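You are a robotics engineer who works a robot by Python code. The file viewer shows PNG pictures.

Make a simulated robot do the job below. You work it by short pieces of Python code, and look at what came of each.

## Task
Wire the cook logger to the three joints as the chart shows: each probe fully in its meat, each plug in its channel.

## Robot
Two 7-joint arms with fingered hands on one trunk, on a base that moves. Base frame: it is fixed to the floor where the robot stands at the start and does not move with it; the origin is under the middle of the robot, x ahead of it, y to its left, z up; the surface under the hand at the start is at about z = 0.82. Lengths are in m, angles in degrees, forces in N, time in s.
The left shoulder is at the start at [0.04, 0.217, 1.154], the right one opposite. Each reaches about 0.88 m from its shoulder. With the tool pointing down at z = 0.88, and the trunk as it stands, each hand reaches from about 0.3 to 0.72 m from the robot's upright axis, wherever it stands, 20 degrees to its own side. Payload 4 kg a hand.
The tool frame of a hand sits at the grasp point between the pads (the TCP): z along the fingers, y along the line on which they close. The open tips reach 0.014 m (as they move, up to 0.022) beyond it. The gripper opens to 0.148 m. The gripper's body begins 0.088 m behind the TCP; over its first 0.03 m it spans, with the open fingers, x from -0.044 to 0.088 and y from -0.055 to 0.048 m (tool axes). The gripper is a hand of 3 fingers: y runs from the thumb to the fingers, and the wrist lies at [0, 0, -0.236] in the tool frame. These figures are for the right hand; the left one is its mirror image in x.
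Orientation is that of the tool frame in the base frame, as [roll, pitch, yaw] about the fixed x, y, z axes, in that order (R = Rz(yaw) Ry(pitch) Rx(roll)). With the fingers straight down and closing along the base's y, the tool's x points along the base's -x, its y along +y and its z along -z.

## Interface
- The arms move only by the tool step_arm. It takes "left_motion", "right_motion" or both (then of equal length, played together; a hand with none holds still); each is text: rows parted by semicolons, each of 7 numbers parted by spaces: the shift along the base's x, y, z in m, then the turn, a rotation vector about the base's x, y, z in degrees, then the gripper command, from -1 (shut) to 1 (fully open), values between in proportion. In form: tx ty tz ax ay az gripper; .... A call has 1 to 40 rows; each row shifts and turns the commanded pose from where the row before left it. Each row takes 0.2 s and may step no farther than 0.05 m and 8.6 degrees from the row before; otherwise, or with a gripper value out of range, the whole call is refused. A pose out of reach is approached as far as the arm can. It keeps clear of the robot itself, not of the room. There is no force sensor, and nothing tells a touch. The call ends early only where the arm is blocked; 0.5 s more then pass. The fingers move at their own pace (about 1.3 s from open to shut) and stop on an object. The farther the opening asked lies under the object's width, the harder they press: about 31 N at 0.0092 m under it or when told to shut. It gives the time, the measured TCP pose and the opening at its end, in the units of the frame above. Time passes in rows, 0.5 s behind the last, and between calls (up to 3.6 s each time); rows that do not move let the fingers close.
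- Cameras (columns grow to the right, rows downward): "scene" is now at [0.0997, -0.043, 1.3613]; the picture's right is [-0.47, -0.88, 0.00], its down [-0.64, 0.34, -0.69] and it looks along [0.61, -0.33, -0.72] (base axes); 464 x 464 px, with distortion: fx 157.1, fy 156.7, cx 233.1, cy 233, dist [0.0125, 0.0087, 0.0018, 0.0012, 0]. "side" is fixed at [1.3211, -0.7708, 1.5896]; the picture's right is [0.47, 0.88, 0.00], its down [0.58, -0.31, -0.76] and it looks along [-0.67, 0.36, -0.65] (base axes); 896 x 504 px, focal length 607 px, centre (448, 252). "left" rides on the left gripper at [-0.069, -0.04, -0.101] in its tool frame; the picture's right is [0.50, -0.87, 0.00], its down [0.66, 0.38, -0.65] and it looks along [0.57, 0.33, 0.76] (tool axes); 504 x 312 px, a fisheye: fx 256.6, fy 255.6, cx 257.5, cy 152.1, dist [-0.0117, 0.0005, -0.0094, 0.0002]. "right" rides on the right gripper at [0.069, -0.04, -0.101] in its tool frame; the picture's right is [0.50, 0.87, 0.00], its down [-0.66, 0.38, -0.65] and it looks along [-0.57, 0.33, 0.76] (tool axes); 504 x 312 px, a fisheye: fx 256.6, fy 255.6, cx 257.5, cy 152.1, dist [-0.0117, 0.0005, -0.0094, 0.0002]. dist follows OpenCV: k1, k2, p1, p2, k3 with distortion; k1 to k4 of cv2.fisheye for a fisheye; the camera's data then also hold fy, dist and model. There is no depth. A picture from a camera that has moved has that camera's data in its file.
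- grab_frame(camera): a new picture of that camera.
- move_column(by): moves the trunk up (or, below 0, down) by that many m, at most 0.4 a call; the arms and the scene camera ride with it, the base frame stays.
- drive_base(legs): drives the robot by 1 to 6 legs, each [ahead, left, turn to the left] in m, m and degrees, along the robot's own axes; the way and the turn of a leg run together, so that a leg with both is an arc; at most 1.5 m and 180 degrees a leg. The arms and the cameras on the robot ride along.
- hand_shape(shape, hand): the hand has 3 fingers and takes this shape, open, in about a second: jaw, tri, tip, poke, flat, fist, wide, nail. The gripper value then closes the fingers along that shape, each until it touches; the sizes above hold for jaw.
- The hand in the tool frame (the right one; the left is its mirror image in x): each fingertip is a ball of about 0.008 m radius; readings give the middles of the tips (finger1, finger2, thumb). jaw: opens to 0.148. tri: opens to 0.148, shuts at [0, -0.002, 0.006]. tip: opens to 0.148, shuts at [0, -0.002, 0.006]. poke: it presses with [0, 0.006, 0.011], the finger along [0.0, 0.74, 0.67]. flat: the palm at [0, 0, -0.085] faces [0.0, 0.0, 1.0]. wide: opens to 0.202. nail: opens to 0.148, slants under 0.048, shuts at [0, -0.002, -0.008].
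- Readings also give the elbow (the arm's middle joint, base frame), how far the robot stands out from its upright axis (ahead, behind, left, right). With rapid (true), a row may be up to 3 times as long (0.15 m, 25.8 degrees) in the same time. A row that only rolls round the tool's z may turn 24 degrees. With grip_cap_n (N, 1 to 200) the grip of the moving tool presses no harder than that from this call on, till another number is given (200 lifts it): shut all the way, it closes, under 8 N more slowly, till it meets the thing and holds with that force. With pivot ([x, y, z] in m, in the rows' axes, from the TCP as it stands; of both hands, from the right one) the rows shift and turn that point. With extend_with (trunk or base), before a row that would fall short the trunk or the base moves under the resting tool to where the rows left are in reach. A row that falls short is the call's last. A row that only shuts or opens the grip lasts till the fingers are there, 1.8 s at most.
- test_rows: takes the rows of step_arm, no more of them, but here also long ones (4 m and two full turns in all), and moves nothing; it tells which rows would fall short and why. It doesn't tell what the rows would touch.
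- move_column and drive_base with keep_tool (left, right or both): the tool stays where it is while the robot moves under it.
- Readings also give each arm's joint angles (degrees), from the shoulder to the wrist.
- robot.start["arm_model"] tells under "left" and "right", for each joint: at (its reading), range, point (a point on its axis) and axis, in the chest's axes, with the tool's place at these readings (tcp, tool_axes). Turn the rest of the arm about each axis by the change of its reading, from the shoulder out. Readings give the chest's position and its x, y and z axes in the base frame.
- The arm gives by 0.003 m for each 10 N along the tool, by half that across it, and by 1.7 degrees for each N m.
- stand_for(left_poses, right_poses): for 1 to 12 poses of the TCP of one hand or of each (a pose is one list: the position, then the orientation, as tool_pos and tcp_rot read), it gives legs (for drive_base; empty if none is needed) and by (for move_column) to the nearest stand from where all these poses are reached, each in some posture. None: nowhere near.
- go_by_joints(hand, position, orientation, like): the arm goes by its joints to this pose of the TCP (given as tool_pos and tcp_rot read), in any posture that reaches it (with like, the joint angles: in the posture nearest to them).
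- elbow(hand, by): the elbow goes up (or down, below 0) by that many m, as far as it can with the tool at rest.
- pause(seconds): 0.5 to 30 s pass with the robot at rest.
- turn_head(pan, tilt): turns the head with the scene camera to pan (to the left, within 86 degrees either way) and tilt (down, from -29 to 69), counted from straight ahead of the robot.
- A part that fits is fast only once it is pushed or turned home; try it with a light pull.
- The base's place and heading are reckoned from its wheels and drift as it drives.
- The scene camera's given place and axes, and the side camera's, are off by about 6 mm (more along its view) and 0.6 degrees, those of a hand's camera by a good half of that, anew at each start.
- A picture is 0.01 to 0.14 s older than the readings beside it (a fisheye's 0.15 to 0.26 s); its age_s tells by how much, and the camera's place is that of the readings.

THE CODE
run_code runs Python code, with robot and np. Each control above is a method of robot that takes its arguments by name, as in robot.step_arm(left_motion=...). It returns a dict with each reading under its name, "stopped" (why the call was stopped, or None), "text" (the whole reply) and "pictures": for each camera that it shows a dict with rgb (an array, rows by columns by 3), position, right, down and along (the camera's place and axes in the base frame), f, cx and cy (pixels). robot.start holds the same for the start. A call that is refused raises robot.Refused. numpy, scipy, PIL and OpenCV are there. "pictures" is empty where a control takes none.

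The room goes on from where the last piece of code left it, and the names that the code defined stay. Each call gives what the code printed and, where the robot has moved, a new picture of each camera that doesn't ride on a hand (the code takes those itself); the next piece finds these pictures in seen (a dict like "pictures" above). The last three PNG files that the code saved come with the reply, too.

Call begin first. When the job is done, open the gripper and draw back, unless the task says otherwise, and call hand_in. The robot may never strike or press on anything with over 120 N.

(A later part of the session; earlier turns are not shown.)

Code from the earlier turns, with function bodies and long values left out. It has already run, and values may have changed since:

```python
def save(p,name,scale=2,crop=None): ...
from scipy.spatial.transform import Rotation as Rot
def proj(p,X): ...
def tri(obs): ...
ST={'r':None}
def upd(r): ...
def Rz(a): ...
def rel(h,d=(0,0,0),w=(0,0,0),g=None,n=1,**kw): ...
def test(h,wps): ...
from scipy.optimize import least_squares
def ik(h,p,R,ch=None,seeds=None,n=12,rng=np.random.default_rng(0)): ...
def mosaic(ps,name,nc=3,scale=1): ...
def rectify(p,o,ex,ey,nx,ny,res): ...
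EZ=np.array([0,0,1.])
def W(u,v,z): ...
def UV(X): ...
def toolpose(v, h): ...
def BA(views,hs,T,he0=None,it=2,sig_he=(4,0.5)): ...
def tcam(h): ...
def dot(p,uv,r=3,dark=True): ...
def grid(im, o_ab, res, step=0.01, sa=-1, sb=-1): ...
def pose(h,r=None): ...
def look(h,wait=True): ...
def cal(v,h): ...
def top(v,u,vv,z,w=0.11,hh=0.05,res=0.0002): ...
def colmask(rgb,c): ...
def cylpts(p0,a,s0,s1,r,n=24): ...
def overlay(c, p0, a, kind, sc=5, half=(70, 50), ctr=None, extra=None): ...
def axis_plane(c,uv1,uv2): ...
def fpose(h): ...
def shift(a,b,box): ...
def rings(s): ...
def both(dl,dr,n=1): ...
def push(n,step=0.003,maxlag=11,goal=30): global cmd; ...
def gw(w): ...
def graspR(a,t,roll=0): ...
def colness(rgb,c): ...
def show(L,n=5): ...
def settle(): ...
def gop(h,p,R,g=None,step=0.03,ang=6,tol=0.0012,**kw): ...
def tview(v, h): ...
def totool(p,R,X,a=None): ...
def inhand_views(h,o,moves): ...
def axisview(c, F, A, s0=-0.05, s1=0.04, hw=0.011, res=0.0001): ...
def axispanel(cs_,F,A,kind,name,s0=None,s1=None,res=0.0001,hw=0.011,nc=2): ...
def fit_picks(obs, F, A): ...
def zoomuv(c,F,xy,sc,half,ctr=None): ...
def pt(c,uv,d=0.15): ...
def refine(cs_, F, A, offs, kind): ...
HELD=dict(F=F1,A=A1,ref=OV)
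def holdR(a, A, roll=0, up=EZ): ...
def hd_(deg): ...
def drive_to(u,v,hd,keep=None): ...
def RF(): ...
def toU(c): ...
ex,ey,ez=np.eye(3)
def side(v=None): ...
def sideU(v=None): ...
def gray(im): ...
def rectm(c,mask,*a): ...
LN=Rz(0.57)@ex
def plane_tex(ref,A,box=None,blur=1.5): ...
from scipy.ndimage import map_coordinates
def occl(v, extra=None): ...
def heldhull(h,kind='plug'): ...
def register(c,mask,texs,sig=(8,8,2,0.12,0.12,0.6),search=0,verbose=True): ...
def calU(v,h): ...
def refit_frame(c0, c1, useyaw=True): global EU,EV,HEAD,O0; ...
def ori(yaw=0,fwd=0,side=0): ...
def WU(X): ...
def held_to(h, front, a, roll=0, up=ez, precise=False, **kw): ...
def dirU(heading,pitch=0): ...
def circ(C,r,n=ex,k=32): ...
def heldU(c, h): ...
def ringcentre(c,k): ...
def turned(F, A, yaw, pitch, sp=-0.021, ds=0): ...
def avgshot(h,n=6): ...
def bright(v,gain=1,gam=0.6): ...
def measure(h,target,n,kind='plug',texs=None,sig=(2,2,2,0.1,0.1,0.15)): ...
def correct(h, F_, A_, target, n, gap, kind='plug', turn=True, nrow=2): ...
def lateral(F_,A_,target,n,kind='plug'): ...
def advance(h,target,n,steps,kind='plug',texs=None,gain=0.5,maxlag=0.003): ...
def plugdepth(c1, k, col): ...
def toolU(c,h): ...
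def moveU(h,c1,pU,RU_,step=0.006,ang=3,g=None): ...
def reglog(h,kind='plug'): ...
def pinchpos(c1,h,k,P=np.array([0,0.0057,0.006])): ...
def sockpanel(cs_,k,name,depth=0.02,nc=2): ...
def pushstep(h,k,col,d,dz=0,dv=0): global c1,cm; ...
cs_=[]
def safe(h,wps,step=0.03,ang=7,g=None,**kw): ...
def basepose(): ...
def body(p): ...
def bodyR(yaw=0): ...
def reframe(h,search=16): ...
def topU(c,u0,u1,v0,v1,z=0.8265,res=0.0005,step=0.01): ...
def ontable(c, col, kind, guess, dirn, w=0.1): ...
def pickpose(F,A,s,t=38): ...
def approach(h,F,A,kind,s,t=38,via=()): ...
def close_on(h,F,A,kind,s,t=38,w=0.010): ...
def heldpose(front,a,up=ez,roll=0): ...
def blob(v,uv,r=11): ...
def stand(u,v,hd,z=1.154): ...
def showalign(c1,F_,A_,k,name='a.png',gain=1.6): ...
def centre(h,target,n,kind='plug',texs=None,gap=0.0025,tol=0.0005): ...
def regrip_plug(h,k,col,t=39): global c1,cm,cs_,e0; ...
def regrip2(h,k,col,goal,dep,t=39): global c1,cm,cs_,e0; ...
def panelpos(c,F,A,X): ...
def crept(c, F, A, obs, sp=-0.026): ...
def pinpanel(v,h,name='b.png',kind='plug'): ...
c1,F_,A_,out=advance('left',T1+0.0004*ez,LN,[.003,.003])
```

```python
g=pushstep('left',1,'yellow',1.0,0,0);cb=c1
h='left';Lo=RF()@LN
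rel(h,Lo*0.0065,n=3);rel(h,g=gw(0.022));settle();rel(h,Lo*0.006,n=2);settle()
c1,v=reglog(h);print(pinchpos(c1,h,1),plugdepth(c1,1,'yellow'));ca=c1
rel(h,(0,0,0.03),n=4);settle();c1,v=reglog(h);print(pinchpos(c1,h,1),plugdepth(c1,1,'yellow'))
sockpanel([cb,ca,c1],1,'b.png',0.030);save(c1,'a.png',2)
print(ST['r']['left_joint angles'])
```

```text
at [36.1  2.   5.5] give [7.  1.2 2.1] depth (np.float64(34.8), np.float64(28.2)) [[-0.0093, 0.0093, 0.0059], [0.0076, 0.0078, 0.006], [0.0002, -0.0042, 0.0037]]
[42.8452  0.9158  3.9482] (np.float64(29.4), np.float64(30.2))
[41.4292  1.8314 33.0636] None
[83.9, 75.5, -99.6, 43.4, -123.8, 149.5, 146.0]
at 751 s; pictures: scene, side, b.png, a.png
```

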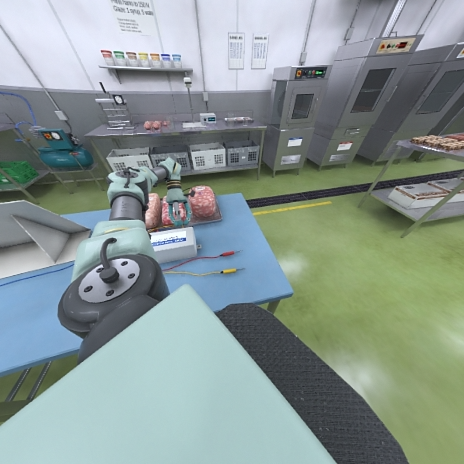

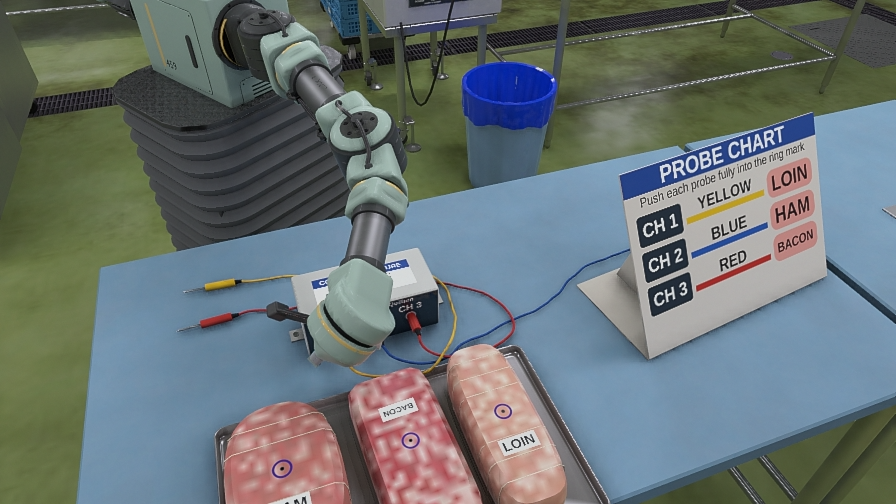

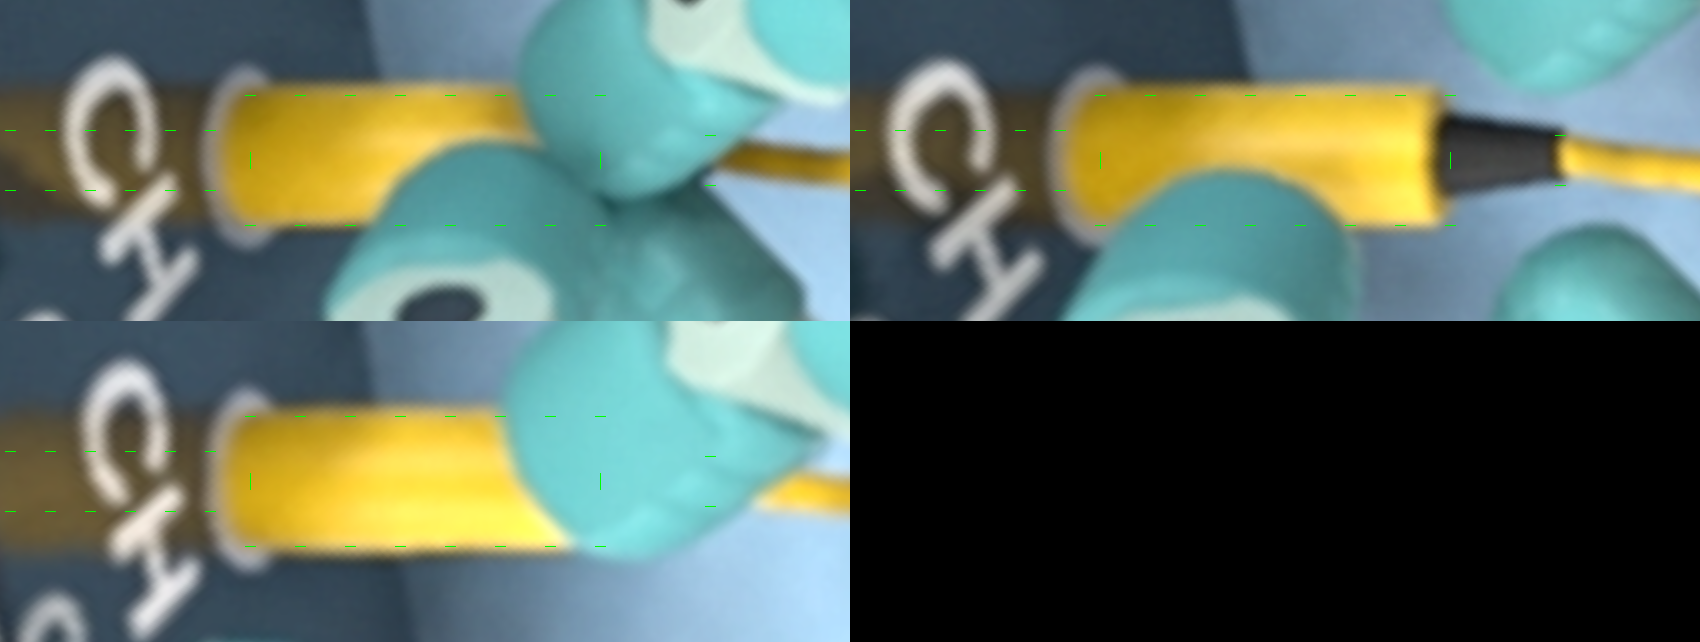

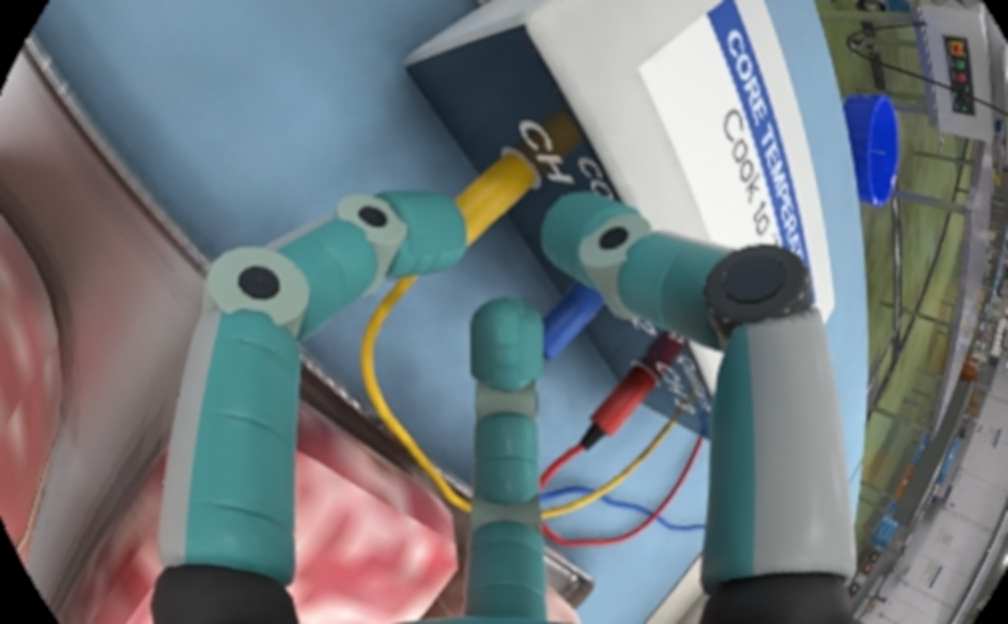

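```python
HELD['hand']=None
a=RF()@(-LN)
wps=[(W(0.395,0.38,0.935),Rz(-5)@graspR(a,32)),(W(0.385,0.38,0.98),Rz(-25)@graspR(a,20)),(W(0.36,0.39,1.01),Rz(-50)@graspR(a,10)),(W(0.34,0.40,1.03),Rz(-80)@graspR(a,0)),(W(0.33,0.41,1.03),Rz(-120)@graspR(a,0))]
print(safe('left',wps))
HP=dict(F=np.array([0,-0.0205,0.030]),A=np.array([0,-0.80,0.60]))
def hp(front,a,up):
    R=holdR(RF()@np.array(a,float),HP['A'],0,RF()@np.array(up,float));return WU(front)-R@HP['F'],R
RING={'loin':np.array([0.5993,0.5524,0.899]),'bacon':np.array([0.5897,0.4265,0.8817]),'ham':np.array([0.6007,0.2668,0.924])}
for st in[(-0.28,0.30,-30),(-0.28,0.36,-40)]:
    ch=stand(*st);print(st)
    print(' pick',ik('left',*hp([0.15,0.16,0.827],dirU(-87),ez),ch=ch,n=8)[:2])
    for k in RING:
        for hd in(180,-150):
            print(' ',k,hd,ik('left',*hp(RING[k]+0.04*ez,-ez,dirU(hd)),ch=ch,n=8)[:2])
```

```text
left [0.331 0.412 1.031] [86.4, 106.8, -68.6, 112.3, -131.6, 134.3, 75.5]
True
(-0.28, 0.3, -30)
 pick [(np.float64(0.0), 13, array([  26.,   39.,  -33.,  131.,   87., -101., -148.]), array([ 0.471, -0.384,  0.901])), (np.float64(0.0), 13, array([  45.,   52.,  -61.,  131., -146.,   77.,   -7.]), array([ 0.527, -0.362,  0.987]))]
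  loin 180 [(np.float64(0.0), 66, array([ 53.,  67., -42.,  78.,  60., -67.,  59.]), array([ 0.528, -0.291,  1.072])), (np.float64(0.0), 66, array([ 41.,  44.,   7.,  78.,  47., -88.,  37.]), array([ 0.524, -0.38 ,  0.972]))]
  loin -150 [(np.float64(0.0), 62, array([  52.,   40.,  -13.,   71.,   30., -102.,   79.]), array([ 0.548, -0.427,  0.999])), (np.float64(0.0), 52, array([ 51.,  29.,   7.,  71.,  13., -99.,  63.]), array([ 0.538, -0.483,  0.975]))]
  bacon 180 [(np.float64(0.0), 62, array([ 60.,  56., -52.,  82.,  52., -78.,  77.]), array([ 0.554, -0.36 ,  1.056])), (np.float64(0.0), 62, array([ 53.,  51., -37.,  82.,  50., -83.,  71.]), array([ 0.548, -0.373,  1.025]))]
  bacon -150 [(np.float64(0.0), 54, array([  60.,   34.,  -34.,   68.,   35., -110.,   99.]), array([ 0.557, -0.486,  1.015])), (np.float64(0.0), 46, array([  55.,   23.,  -10.,   68.,   15., -106.,   82.]), array([ 0.535, -0.533,  0.981]))]
  ham 180 [(np.float64(0.0), 57, array([ 74.,  34., -58.,  67.,  50., -88.,  83.]), array([ 0.575, -0.503,  1.079])), (np.float64(0.0), 56, array([ 71.,  33., -52.,  67.,  48., -90.,  80.]), array([ 0.571, -0.509,  1.067]))]
  ham -150 [(np.float64(0.0), 28, array([ 80.,  11., -46.,  30.,  28., -98., 100.]), array([ 0.535, -0.645,  1.109])), (np.float64(0.0), 28, array([ 79.,  10., -41.,  30.,  23., -98.,  98.]), array([ 0.533, -0.648,  1.105]))]
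(-0.28, 0.36, -40)
 pick [(np.float64(0.0), 11, array([  76.,   57., -101.,  133.,   59.,  -57., -122.]), array([ 0.607, -0.397,  1.092])), (np.float64(0.0), 11, array([  52.,   56.,  -71.,  133., -151.,   72.,    9.]), array([ 0.584, -0.377,  1.02 ]))]
  loin 180 [(np.float64(0.0), 56, array([ 59.,  82., -61.,  88.,  59., -64.,  78.]), array([ 0.56 , -0.249,  1.123])), (np.float64(0.0), 56, array([ 32.,  76., -23.,  88.,  58., -72.,  71.]), array([ 0.556, -0.255,  1.079]))]
  loin -150 [(np.float64(0.0), 53, array([  43.,   39.,    6.,   80.,   24., -111.,   77.]), array([ 0.564, -0.436,  0.965])), (np.float64(0.0), 52, array([  42.,   44.,   -2.,   80.,   31., -112.,   84.]), array([ 0.57 , -0.411,  0.979]))]
  bacon 180 [(np.float64(0.0), 55, array([ 58.,  66., -54.,  89.,  54., -83.,  89.]), array([ 0.59 , -0.332,  1.074])), (np.float64(0.0), 55, array([ 41.,  55., -23.,  89.,  49., -92.,  77.]), array([ 0.575, -0.358,  1.007]))]
  bacon -150 [(np.float64(0.0), 45, array([  53.,   39.,  -25.,   74.,   36., -119.,  104.]), array([ 0.58 , -0.472,  0.999])), (np.float64(0.0), 45, array([  53.,   39.,  -25.,   74.,   37., -119.,  104.]), array([ 0.58 , -0.472,  1.   ]))]
  ham 180 [(np.float64(0.0), 67, array([ 75.,  44., -64.,  72.,  54., -92.,  92.]), array([ 0.607, -0.482,  1.092])), (np.float64(0.0), 63, array([ 67.,  40., -47.,  72.,  48., -97.,  86.]), array([ 0.597, -0.496,  1.057]))]
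  ham -150 [(np.float64(0.0), 35, array([  80.,   22.,  -59.,   37.,   44., -107.,  111.]), array([ 0.566, -0.616,  1.11 ])), (np.float64(0.0), 31, array([ 73.,   8.,   1.,  37., -14., -99.,  88.]), array([ 0.528, -0.663,  1.073]))]
at 759 s; pictures: scene, side
```

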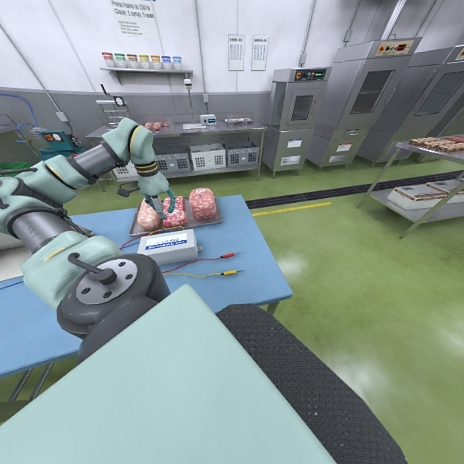

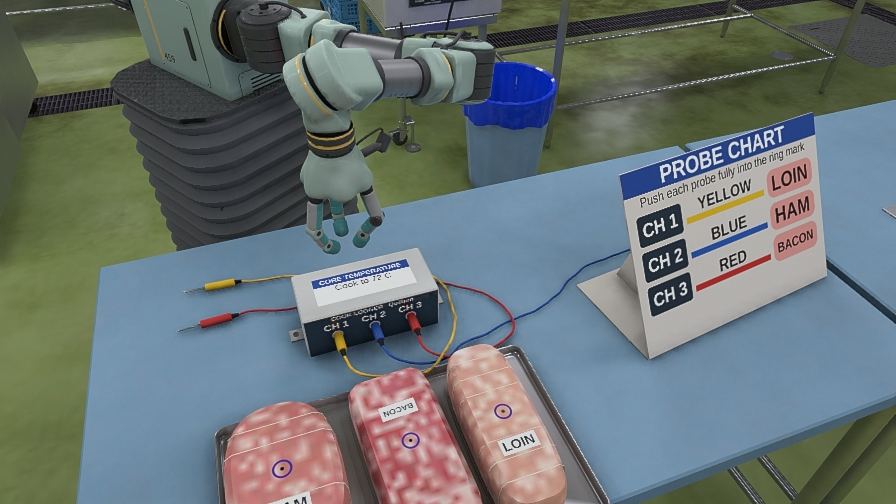

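```python
for st in[(-0.28,0.30,-30),(-0.29,0.34,-22)]:
    ch=stand(*st);print(st)
    print(' pick',ik('left',*hp([0.15,0.16,0.827],dirU(-87),ez),ch=ch,seeds=[[60,50,-80,125,-146,80,-7]])[:1])
    print(' pickR',ik('left',*hp([0.23,0.16,0.827],dirU(-87),ez),ch=ch,seeds=[[60,50,-80,125,-146,80,-7]])[:1])
    for k in RING:
        for hd in(180,-160):
            print(' ',k,hd,ik('left',*hp(RING[k]+0.04*ez,-ez,dirU(hd)),ch=ch,seeds=[[70,60,-70,80,-120,70,-100]])[:1])
```

```text
(-0.28, 0.3, -30)
 pick [(np.float64(0.0), 13, array([  57.,   55.,  -77.,  131., -143.,   67.,    3.]), array([ 0.547, -0.364,  1.03 ]))]
 pickR [(np.float64(0.0), 28, array([  65.,   56.,  -82.,  116., -125.,   56.,  -11.]), array([ 0.557, -0.365,  1.06 ]))]
  loin 180 [(np.float64(0.0), 20, array([  93.,   72., -102.,   78., -144.,   51., -135.]), array([ 0.533, -0.282,  1.153]))]
  loin -160 [(np.float64(0.0), 8, array([ 101.,   62., -115.,   76., -156.,   70., -115.]), array([ 0.557, -0.334,  1.175]))]
  bacon 180 [(np.float64(0.0), 9, array([  96.,   59., -110.,   82., -155.,   60., -118.]), array([ 0.566, -0.356,  1.162]))]
  bacon -160 [(np.float64(0.0), 9, array([ 101.,   47., -123.,   75., -155.,   76., -103.]), array([ 0.579, -0.428,  1.19 ]))]
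  ham 180 [(np.float64(0.0), 19, array([ 102.,   35., -119.,   67., -145.,   64., -115.]), array([ 0.578, -0.502,  1.205]))]
  ham -160 [(np.float64(0.0), 21, array([ 100.,   22., -121.,   50., -143.,   80., -112.]), array([ 0.562, -0.582,  1.195]))]
(-0.29, 0.34, -22)
 pick [(np.float64(0.0), 25, array([  70.,   39.,  -89.,  119., -137.,   61.,    3.]), array([ 0.538, -0.362,  1.048]))]
 pickR [(np.float64(0.0), 41, array([  74.,   39.,  -90.,  103., -119.,   54.,  -14.]), array([ 0.544, -0.366,  1.067]))]
  loin 180 [(np.float64(0.0), 25, array([  97.,   52., -111.,   68., -139.,   47., -130.]), array([ 0.535, -0.285,  1.169]))]
  loin -160 [(np.float64(0.0), 17, array([  99.,   42., -119.,   63., -147.,   65., -113.]), array([ 0.549, -0.347,  1.185]))]
  bacon 180 [(np.float64(0.0), 18, array([  96.,   38., -115.,   68., -146.,   54., -116.]), array([ 0.553, -0.37 ,  1.173]))]
  bacon -160 [(np.float64(0.0), 20, array([  97.,   26., -123.,   56., -144.,   70., -107.]), array([ 0.552, -0.447,  1.18 ]))]
  ham 180 [(np.float64(0.0), 27, array([  94.,   13., -110.,   40., -137.,   59., -128.]), array([ 0.534, -0.529,  1.171]))]
  ham -160 [(np.float64(14.6), 5, array([  88.,   -2.,  -89.,   11., -159.,   69., -130.]), array([ 0.486, -0.62 ,  1.142]))]
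at 759 s; pictures: none, as the robot has not moved
```

```python
r=drive_to(-0.287,0.34,-24,keep='left');print(r['left_joint angles'])
upd(robot.turn_head(pan=25,tilt=45))
rel('left',g=1);v=reframe('left');print(basepose());save(v,'a.png',2)
p,R=pose('left');print(Rot.from_matrix(R@ori(0).T).as_rotvec(degrees=True))
wps=[(W(0.33,0.42,1.05),ori(110)),(W(0.35,0.44,1.05),ori(60)),(W(0.38,0.46,1.05),ori(0,10)),(W(0.44,0.48,1.05),ori(-50,30)),hp(RING['loin']+np.array([-0.03,-0.02,0.09]),-ez,-ex)]
print(test('left',wps))
```

```text
base (array([-0.2871,  0.3421]), np.float64(-22.778781314883442)) R [-0.084 -0.141  1.082] [125.7, 69.4, -104.5, 117.8, -114.9, 126.2, 34.6] L [0.333 0.418 1.03 ]
[89.8, 46.3, -71.0, 86.7, -145.0, 139.7, 71.1]
reg [ 1.06  0.37  0.26 -0.02  0.02  0.33] ncc 0.985 [5201]
frame [ 0.2903 -0.9483  0.    ] -7.048031442602747
(array([-0.2852,  0.3391]), np.float64(-22.551968557397252))
[  0.1274  -0.0492 151.848 ]
every row is in reach
left fingertips at the last pose, as now bent (base frame): [[0.93, -0.562, 1.052], [0.947, -0.421, 1.052], [0.866, -0.482, 0.954]]
at 769 s; pictures: scene, side, a.png
```

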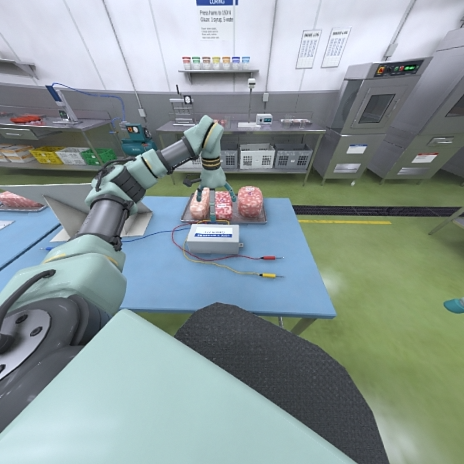

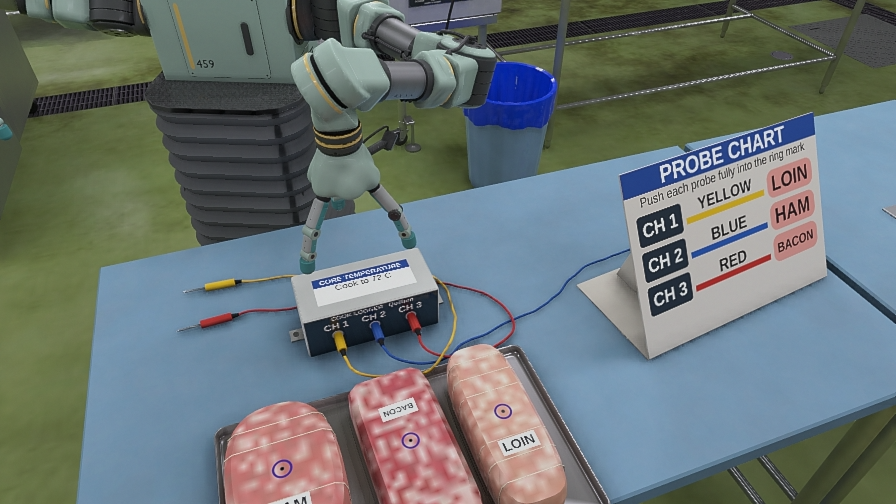

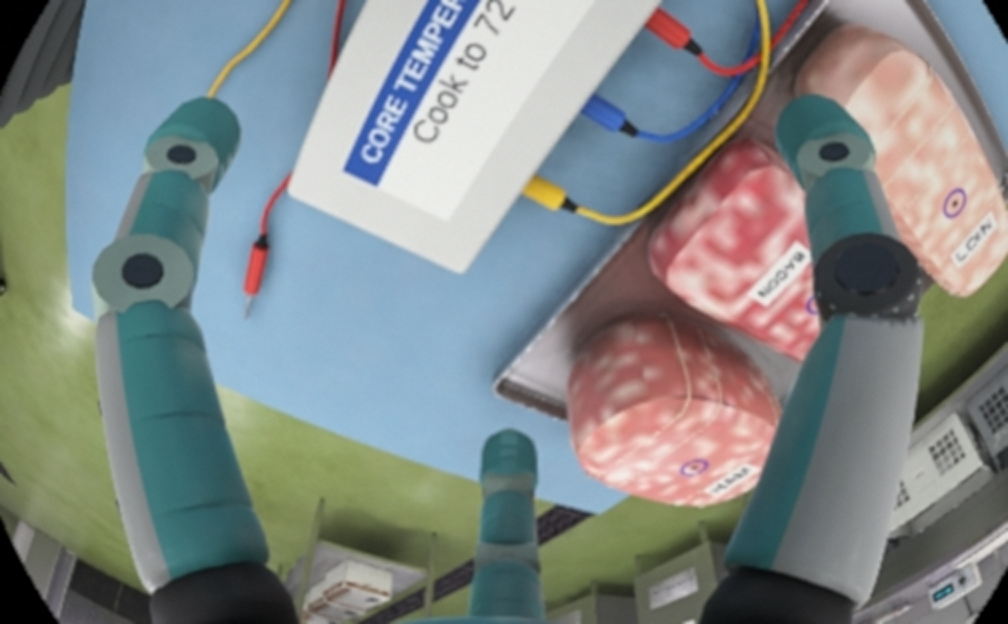

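```python
print(safe('left',wps,g=gw(0.04),step=0.035,ang=8))
VW={}
for k,offs in[('loin',[(-0.03,-0.02,0.09),(0,0,0.045),(0.0,0.05,0.045)]),('bacon',[(0,0.04,0.07),(0,0,0.06),(-0.03,-0.02,0.10)])]:
    VW[k]=[]
    for d in offs:
        if not safe('left',[hp(RING[k]+np.array(d),-ez,-ex)]): break
        settle();VW[k].append(calU(avgshot('left',3),'left'))
mosaic(VW['loin']+VW['bacon'],'a.png',3)
ims=[rectify(c,RING[k]+np.array([0.02,0.02,0]),-ey,-ex,400,400,0.0001)[0] for k in VW for c in VW[k]]
mosaic(ims,'b.png',3)
```

```text
left [0.557 0.533 1.024] [102.1, 57.9, -107.8, 81.8, -145.5, 59.3, -130.6]
True
left [0.558 0.532 1.023] [102.2, 57.5, -107.9, 81.4, -145.5, 59.6, -130.8]
left [0.589 0.551 0.981] [95.1, 55.4, -106.3, 70.6, -141.4, 49.1, -131.5]
left [0.586 0.602 0.98 ] [95.3, 59.8, -106.2, 69.9, -137.8, 46.1, -136.4]
left [0.577 0.468 0.985] [95.8, 47.9, -106.4, 73.8, -148.6, 58.3, -124.6]
left [0.579 0.425 0.976] [94.6, 42.7, -106.5, 71.7, -150.6, 60.2, -121.6]
left [0.546 0.407 1.017] [100.7, 43.7, -108.4, 81.6, -153.1, 69.6, -120.9]
at 788 s; pictures: scene, side, a.png, b.png
```

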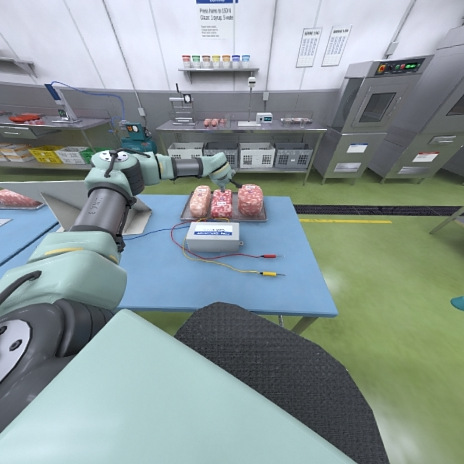

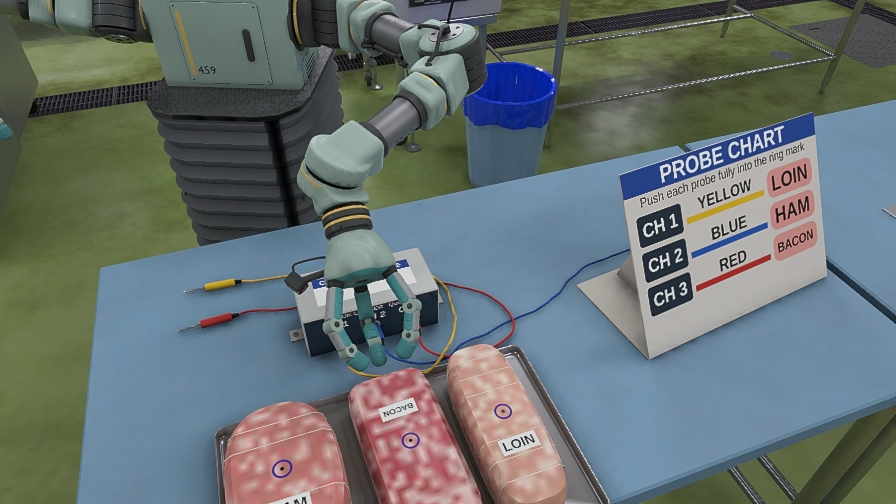

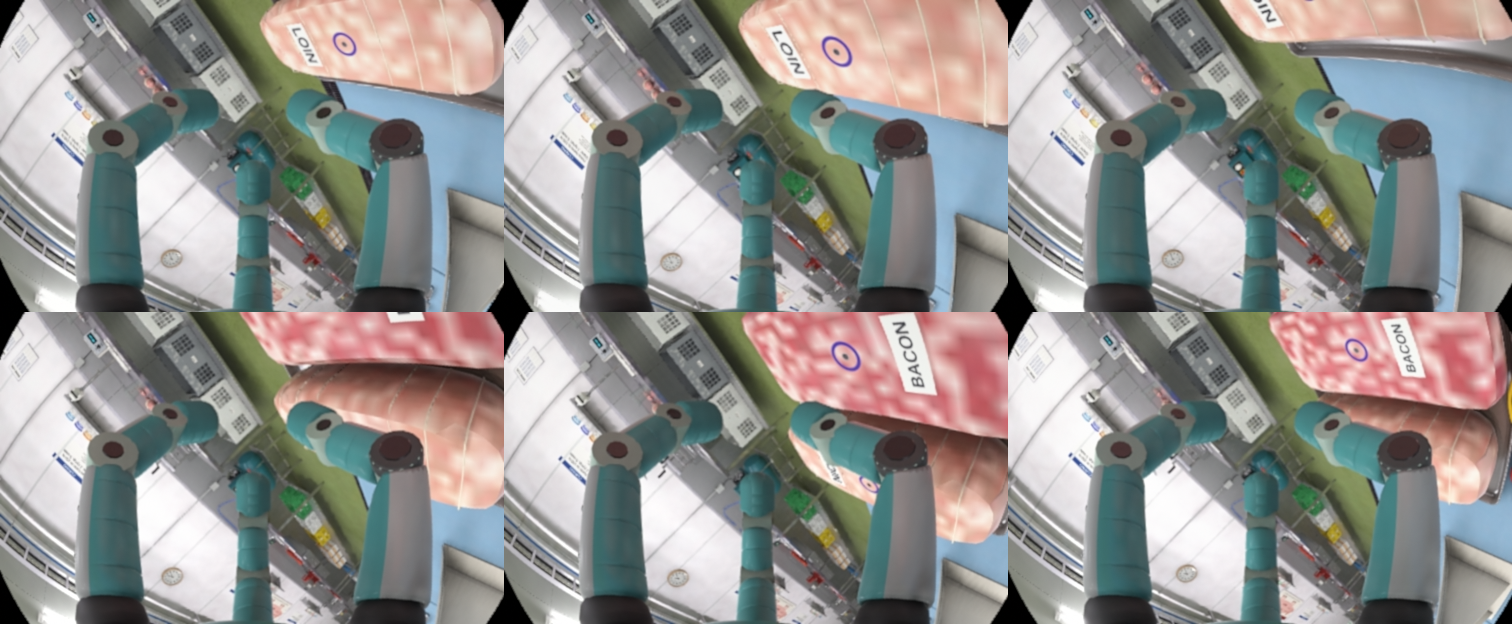

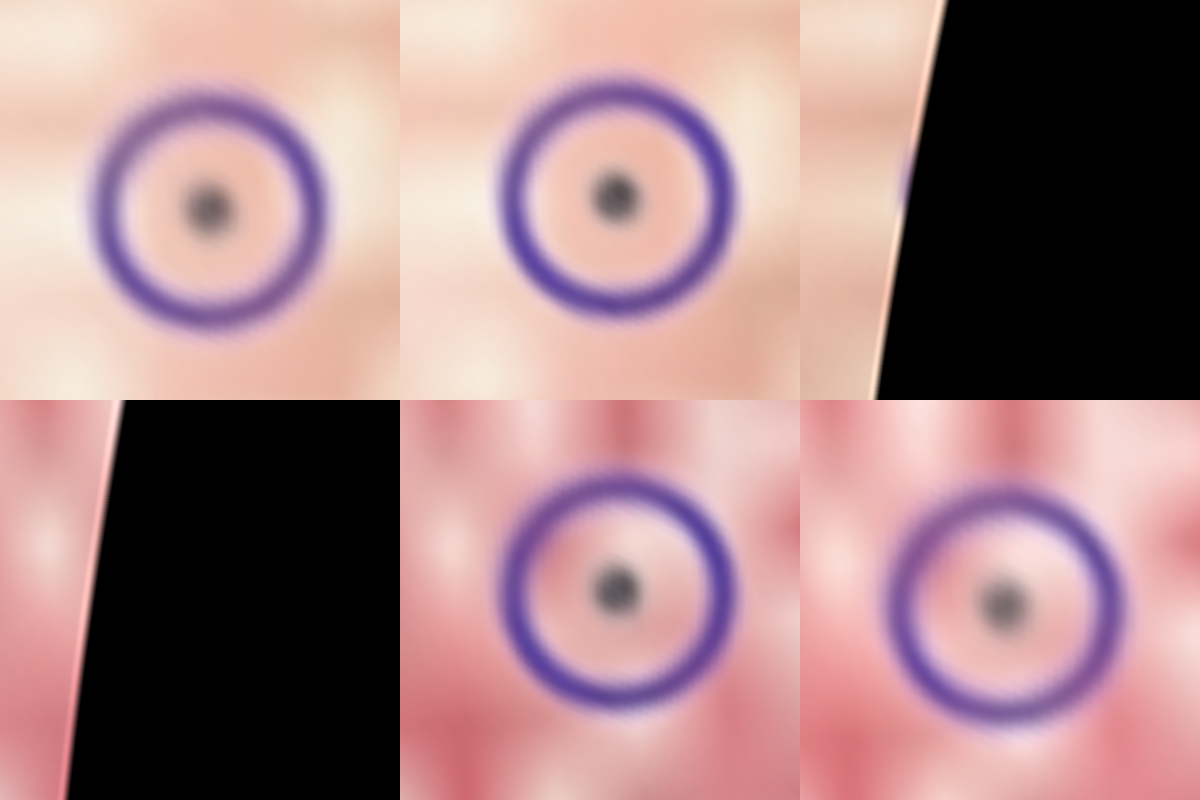

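```python
def ringfit(c,C,w=0.02,res=0.0002,mask=None):
    n=int(2*w/res);o=C+np.array([w,w,0]);im,uv=rectify(c,o,-ey,-ex,n,n,res);f=im.astype(float)
    m=(f[...,2]-f[...,1])/(f.max(-1)+10)-0.6*np.maximum(0,f[...,0]-f[...,2])/(f.max(-1)+10)
    wt=np.clip(m-0.04,0,None)
    if mask is not None: wt*=map_coordinates(mask,[uv[...,1],uv[...,0]],order=0)==0
    ys,xs=np.nonzero(wt>0.25*wt.max())
    if len(xs)<200: return None
    P=o[:2]-res*np.stack([ys,xs],1);W_=np.sqrt(wt[ys,xs])
    s=least_squares(lambda x:W_*(np.linalg.norm(P*1000-x[:2],axis=1)-x[2]),np.r_[P.mean(0)*1000,10.5],loss='soft_l1',f_scale=0.5).x
    return np.array([s[0]/1000,s[1]/1000,C[2]]),s[2]
VW['loin']=VW['loin'][:2];VW['bacon']=VW['bacon'][1:];VW['ham']=[]
for k,offs in[('ham',[(-0.03,0.0,0.09),(-0.02,-0.02,0.05),(-0.08,-0.02,0.06)]),('bacon',[(-0.02,-0.07,0.11),(0.03,-0.03,0.10),(-0.07,-0.02,0.08)]),('loin',[(-0.02,-0.07,0.07),(0.03,-0.03,0.09),(-0.07,-0.02,0.06)])]:
    for d in offs:
        if not safe('left',[hp(RING[k]+np.array(d),-ez,-ex)]): continue
        settle();VW[k].append(calU(avgshot('left',3),'left'))
RL={}
for k in VW:
    obs=[]
    for c in VW[k]:
        q=ringfit(c,RING[k])
        if q is None: continue
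        print(k,(q[0]*1000).round(1),round(q[1],2));obs.append((c,proj(c,q[0])))
    RL[k],e=tri(obs);print(k,(RL[k]*1000).round(1),e,[round(ringfit(c,RL[k])[1],2) for c,u in obs])
mosaic([rectify(c,RL[k]+np.array([0.02,0.02,0]),-ey,-ex,200,200,0.0002)[0] for k in VW for c in VW[k]],'b.png',5)
```

```text
left [0.561 0.267 1.049] [100.6, 21.9, -106.6, 59.4, -146.2, 72.2, -125.3]
left [0.568 0.248 1.009] [95.8, 17.8, -106.4, 52.7, -147.1, 68.3, -123.2]
left [0.508 0.248 1.019] [102.0, 22.8, -112.6, 74.3, -151.4, 77.5, -111.8]
left [0.559 0.357 1.026] [101.5, 35.2, -110.7, 73.1, -148.7, 68.3, -120.0]
left [0.608 0.396 1.016] [97.5, 34.5, -107.9, 58.0, -140.7, 57.6, -129.2]
left [0.508 0.406 0.994] [102.1, 46.0, -113.5, 91.8, -157.7, 72.6, -112.1]
left [0.568 0.483 1.003] [100.8, 50.4, -111.4, 78.0, -147.4, 58.8, -123.5]
left [0.618 0.521 1.024] [99.5, 47.4, -108.7, 59.5, -131.7, 49.4, -139.4]
left [0.517 0.532 0.994] [102.4, 61.8, -112.4, 93.1, -154.1, 62.1, -120.5]
loin [598.1 551.5 899. ] 10.47
loin [599.4 550.7 899. ] 10.54
loin [600.  552.4 899. ] 10.59
loin [599.2 551.6 899. ] 10.52
loin [598.6 551.5 899. ] 10.51
loin [598.9 551.4 899.2] [0.0007, 0.0008, 0.0007, 0.0002, 0.0004] [np.float64(10.46), np.float64(10.52), np.float64(10.58), np.float64(10.51), np.float64(10.49)]
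bacon [590.4 424.7 881.7] 10.56
bacon [588.9 426.  881.7] 10.57
bacon [589.5 425.1 881.7] 10.49
bacon [589.6 425.8 881.7] 10.61
bacon [590.9 426.2 881.7] 10.59
bacon [589.1 425.  882.5] [0.001, 0.001, 0.0005, 0.0002, 0.0006] [np.float64(10.49), np.float64(10.51), np.float64(10.44), np.float64(10.56), np.float64(10.53)]
ham [600.7 265.8 924. ] 10.56
ham [599.7 266.  924. ] 10.5
ham [600.1 265.6 924. ] 10.41
ham [600.4 265.9 923.8] [0.0004, 0.0005, 0.0002] [np.float64(10.57), np.float64(10.52), np.float64(10.43)]
at 807 s; pictures: scene, side, b.png
```

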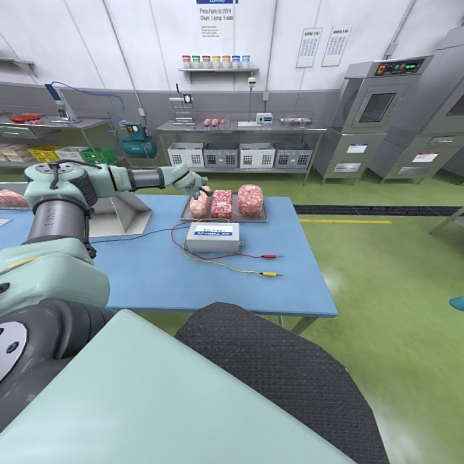

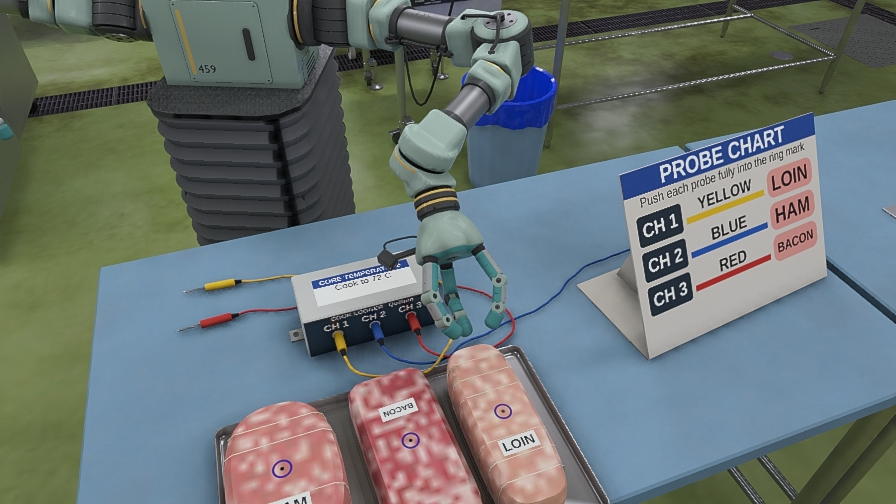

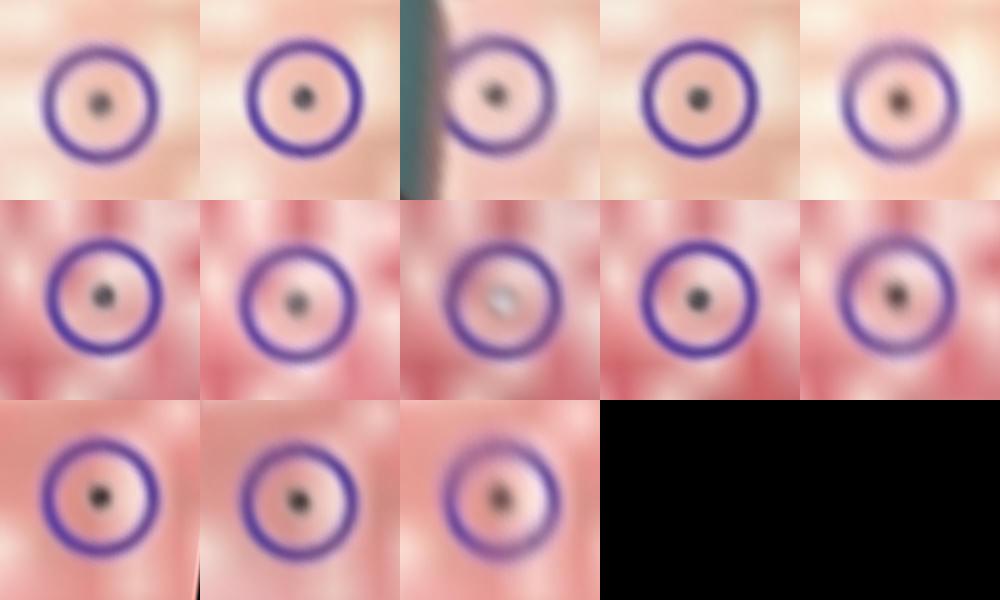

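```python
RING={k:np.array([RL[k][0],RL[k][1],z]) for k,z in(('loin',0.899),('bacon',0.882),('ham',0.924))}
wps=[(W(0.44,0.48,1.05),ori(-50,30)),(W(0.36,0.40,1.05),ori(-10,10)),(W(0.26,0.25,1.0),ori(0)),(W(0.20,0.18,0.95),ori(0))]
print(safe('left',wps,g=1,step=0.035,ang=8))
v=look('left');c=calU(v,'left');save(v,'a.png',2)
F,A=ontable(c,'yellow','probe',(0.15,0.21),-ey,w=0.12)
axispanel([c],F,A,'probe','b.png',nc=1,hw=0.024)
tg,Rg=pickpose(F,A,0.036);print(test('left',[(tg+0.06*EZ,Rg),(tg,Rg)]))
```

```text
left [0.199 0.178 0.949] [94.5, 17.6, -91.5, 90.9, -120.9, 109.0, -28.7]
True
yellow probe centre [146.6 206.2 827. ] heading -92.6 len 56.5 wid 17.2
every row is in reach
left fingertips at the last pose, as now bent (base frame): [[0.538, -0.735, 0.809], [0.398, -0.712, 0.808], [0.451, -0.818, 0.885]]
at 814 s; pictures: scene, side, a.png, b.png
```

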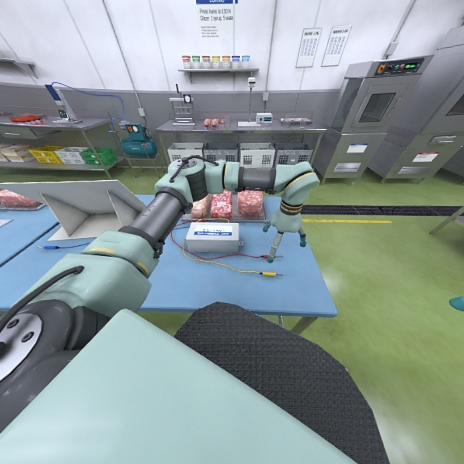

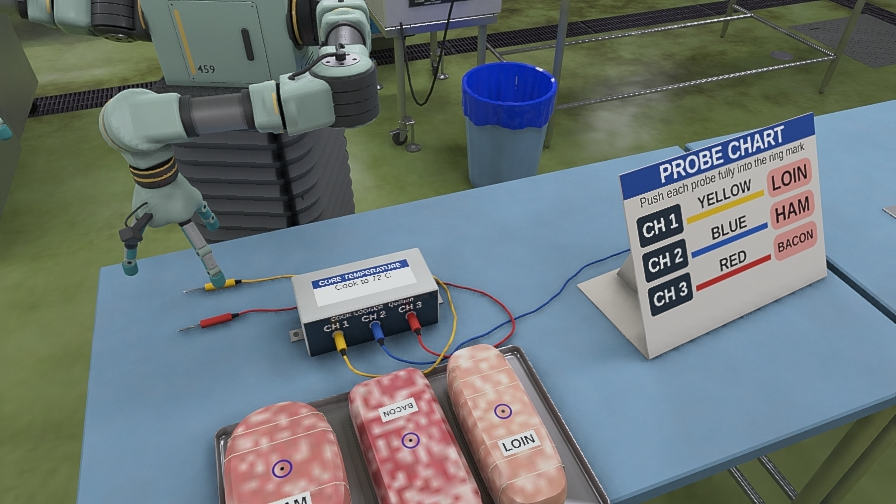

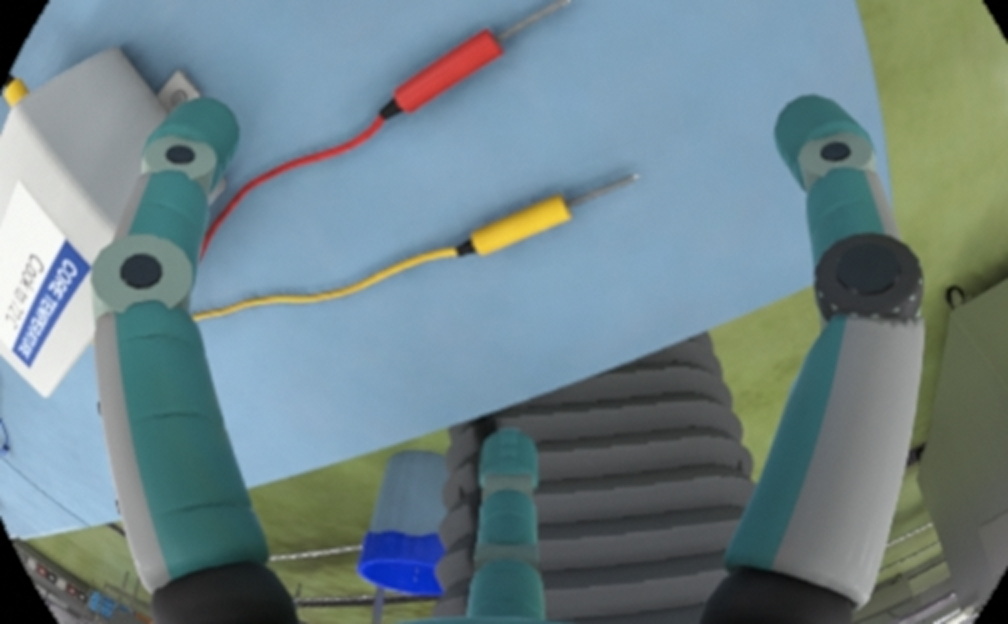

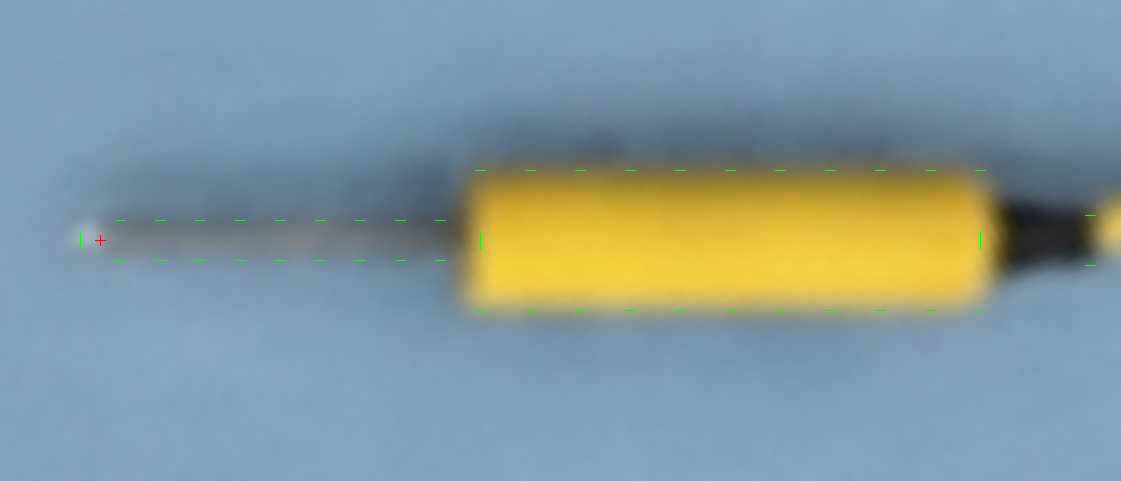

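```python
rel('left',g=gw(0.026));c=approach('left',F,A,'probe',0.034)
save(c,'a.png',2)
```

```text
left uvz [147.7 212.5 854.2] err [0.8 0.  0.4] ang 0.21 w 0.0249 j [60.6, 43.4, -74.0, 122.0, -132.7, 69.1, -13.7]
at 822 s; pictures: scene, side, b.png, a.png
```

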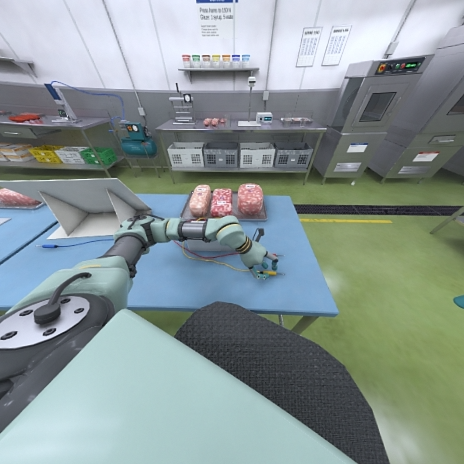

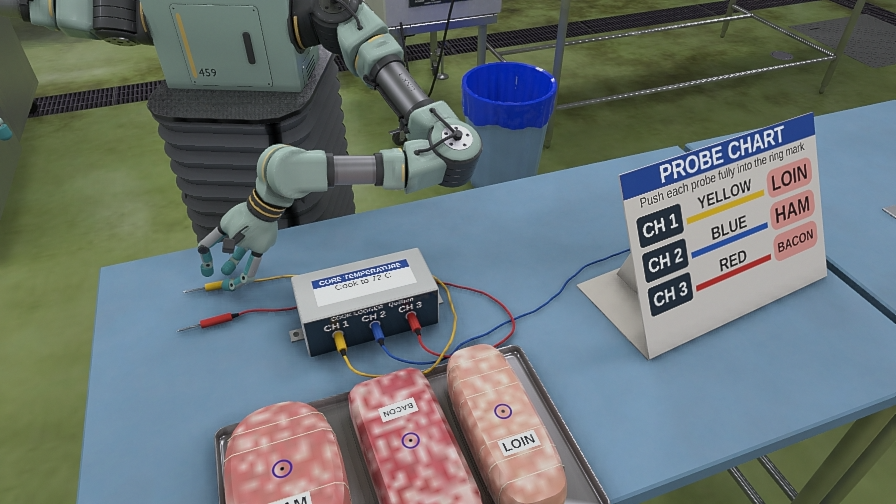

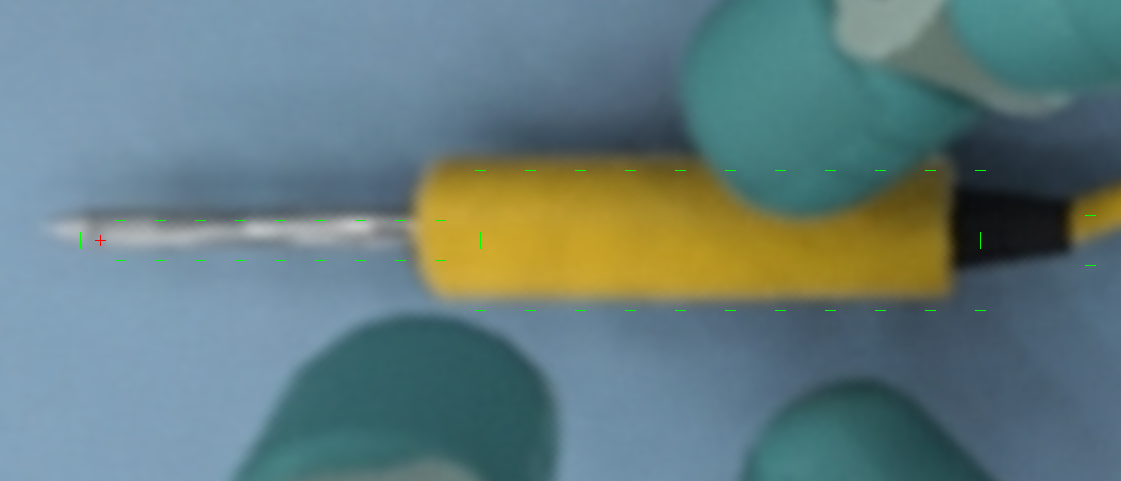

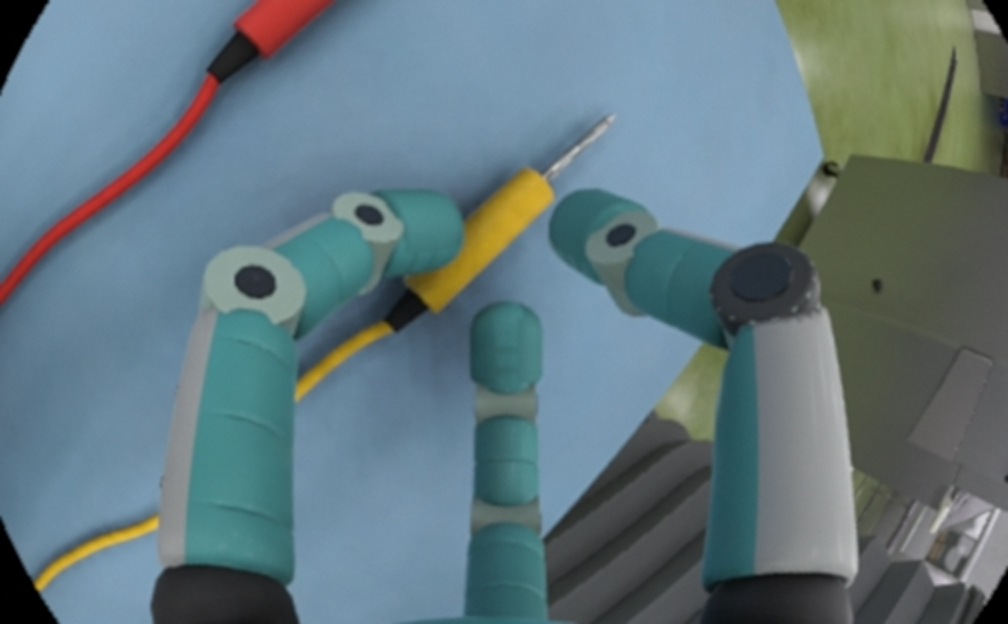

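```python
F=F+np.array([0.0013,-0.0025,0])
close_on('left',F,A,'probe',0.034,w=0.0105)
print(HELD['F'],HELD['A'],UV(ST['r']['left_elbow']))
```

```text
left uvz [148.3 210.6 840.1] err [0.  0.5 1.2] ang 0.37 w 0.0255 j [58.7, 43.1, -74.5, 120.8, -134.2, 67.2, -14.1]
0.013 [[-0.0101, 0.0018, 0.0039], [0.0113, 0.0033, 0.0042], [-0.0003, -0.0068, 0.0016]]
0.0124 [[-0.0101, 0.0018, 0.0039], [0.0107, 0.0035, 0.0043], [-0.0003, -0.0068, 0.0016]]
[ 0.     -0.0169  0.03  ] [-0.0004 -0.7853  0.6191] [0.1611 0.6366 1.0194]
at 830 s; pictures: scene, side, b.png
```

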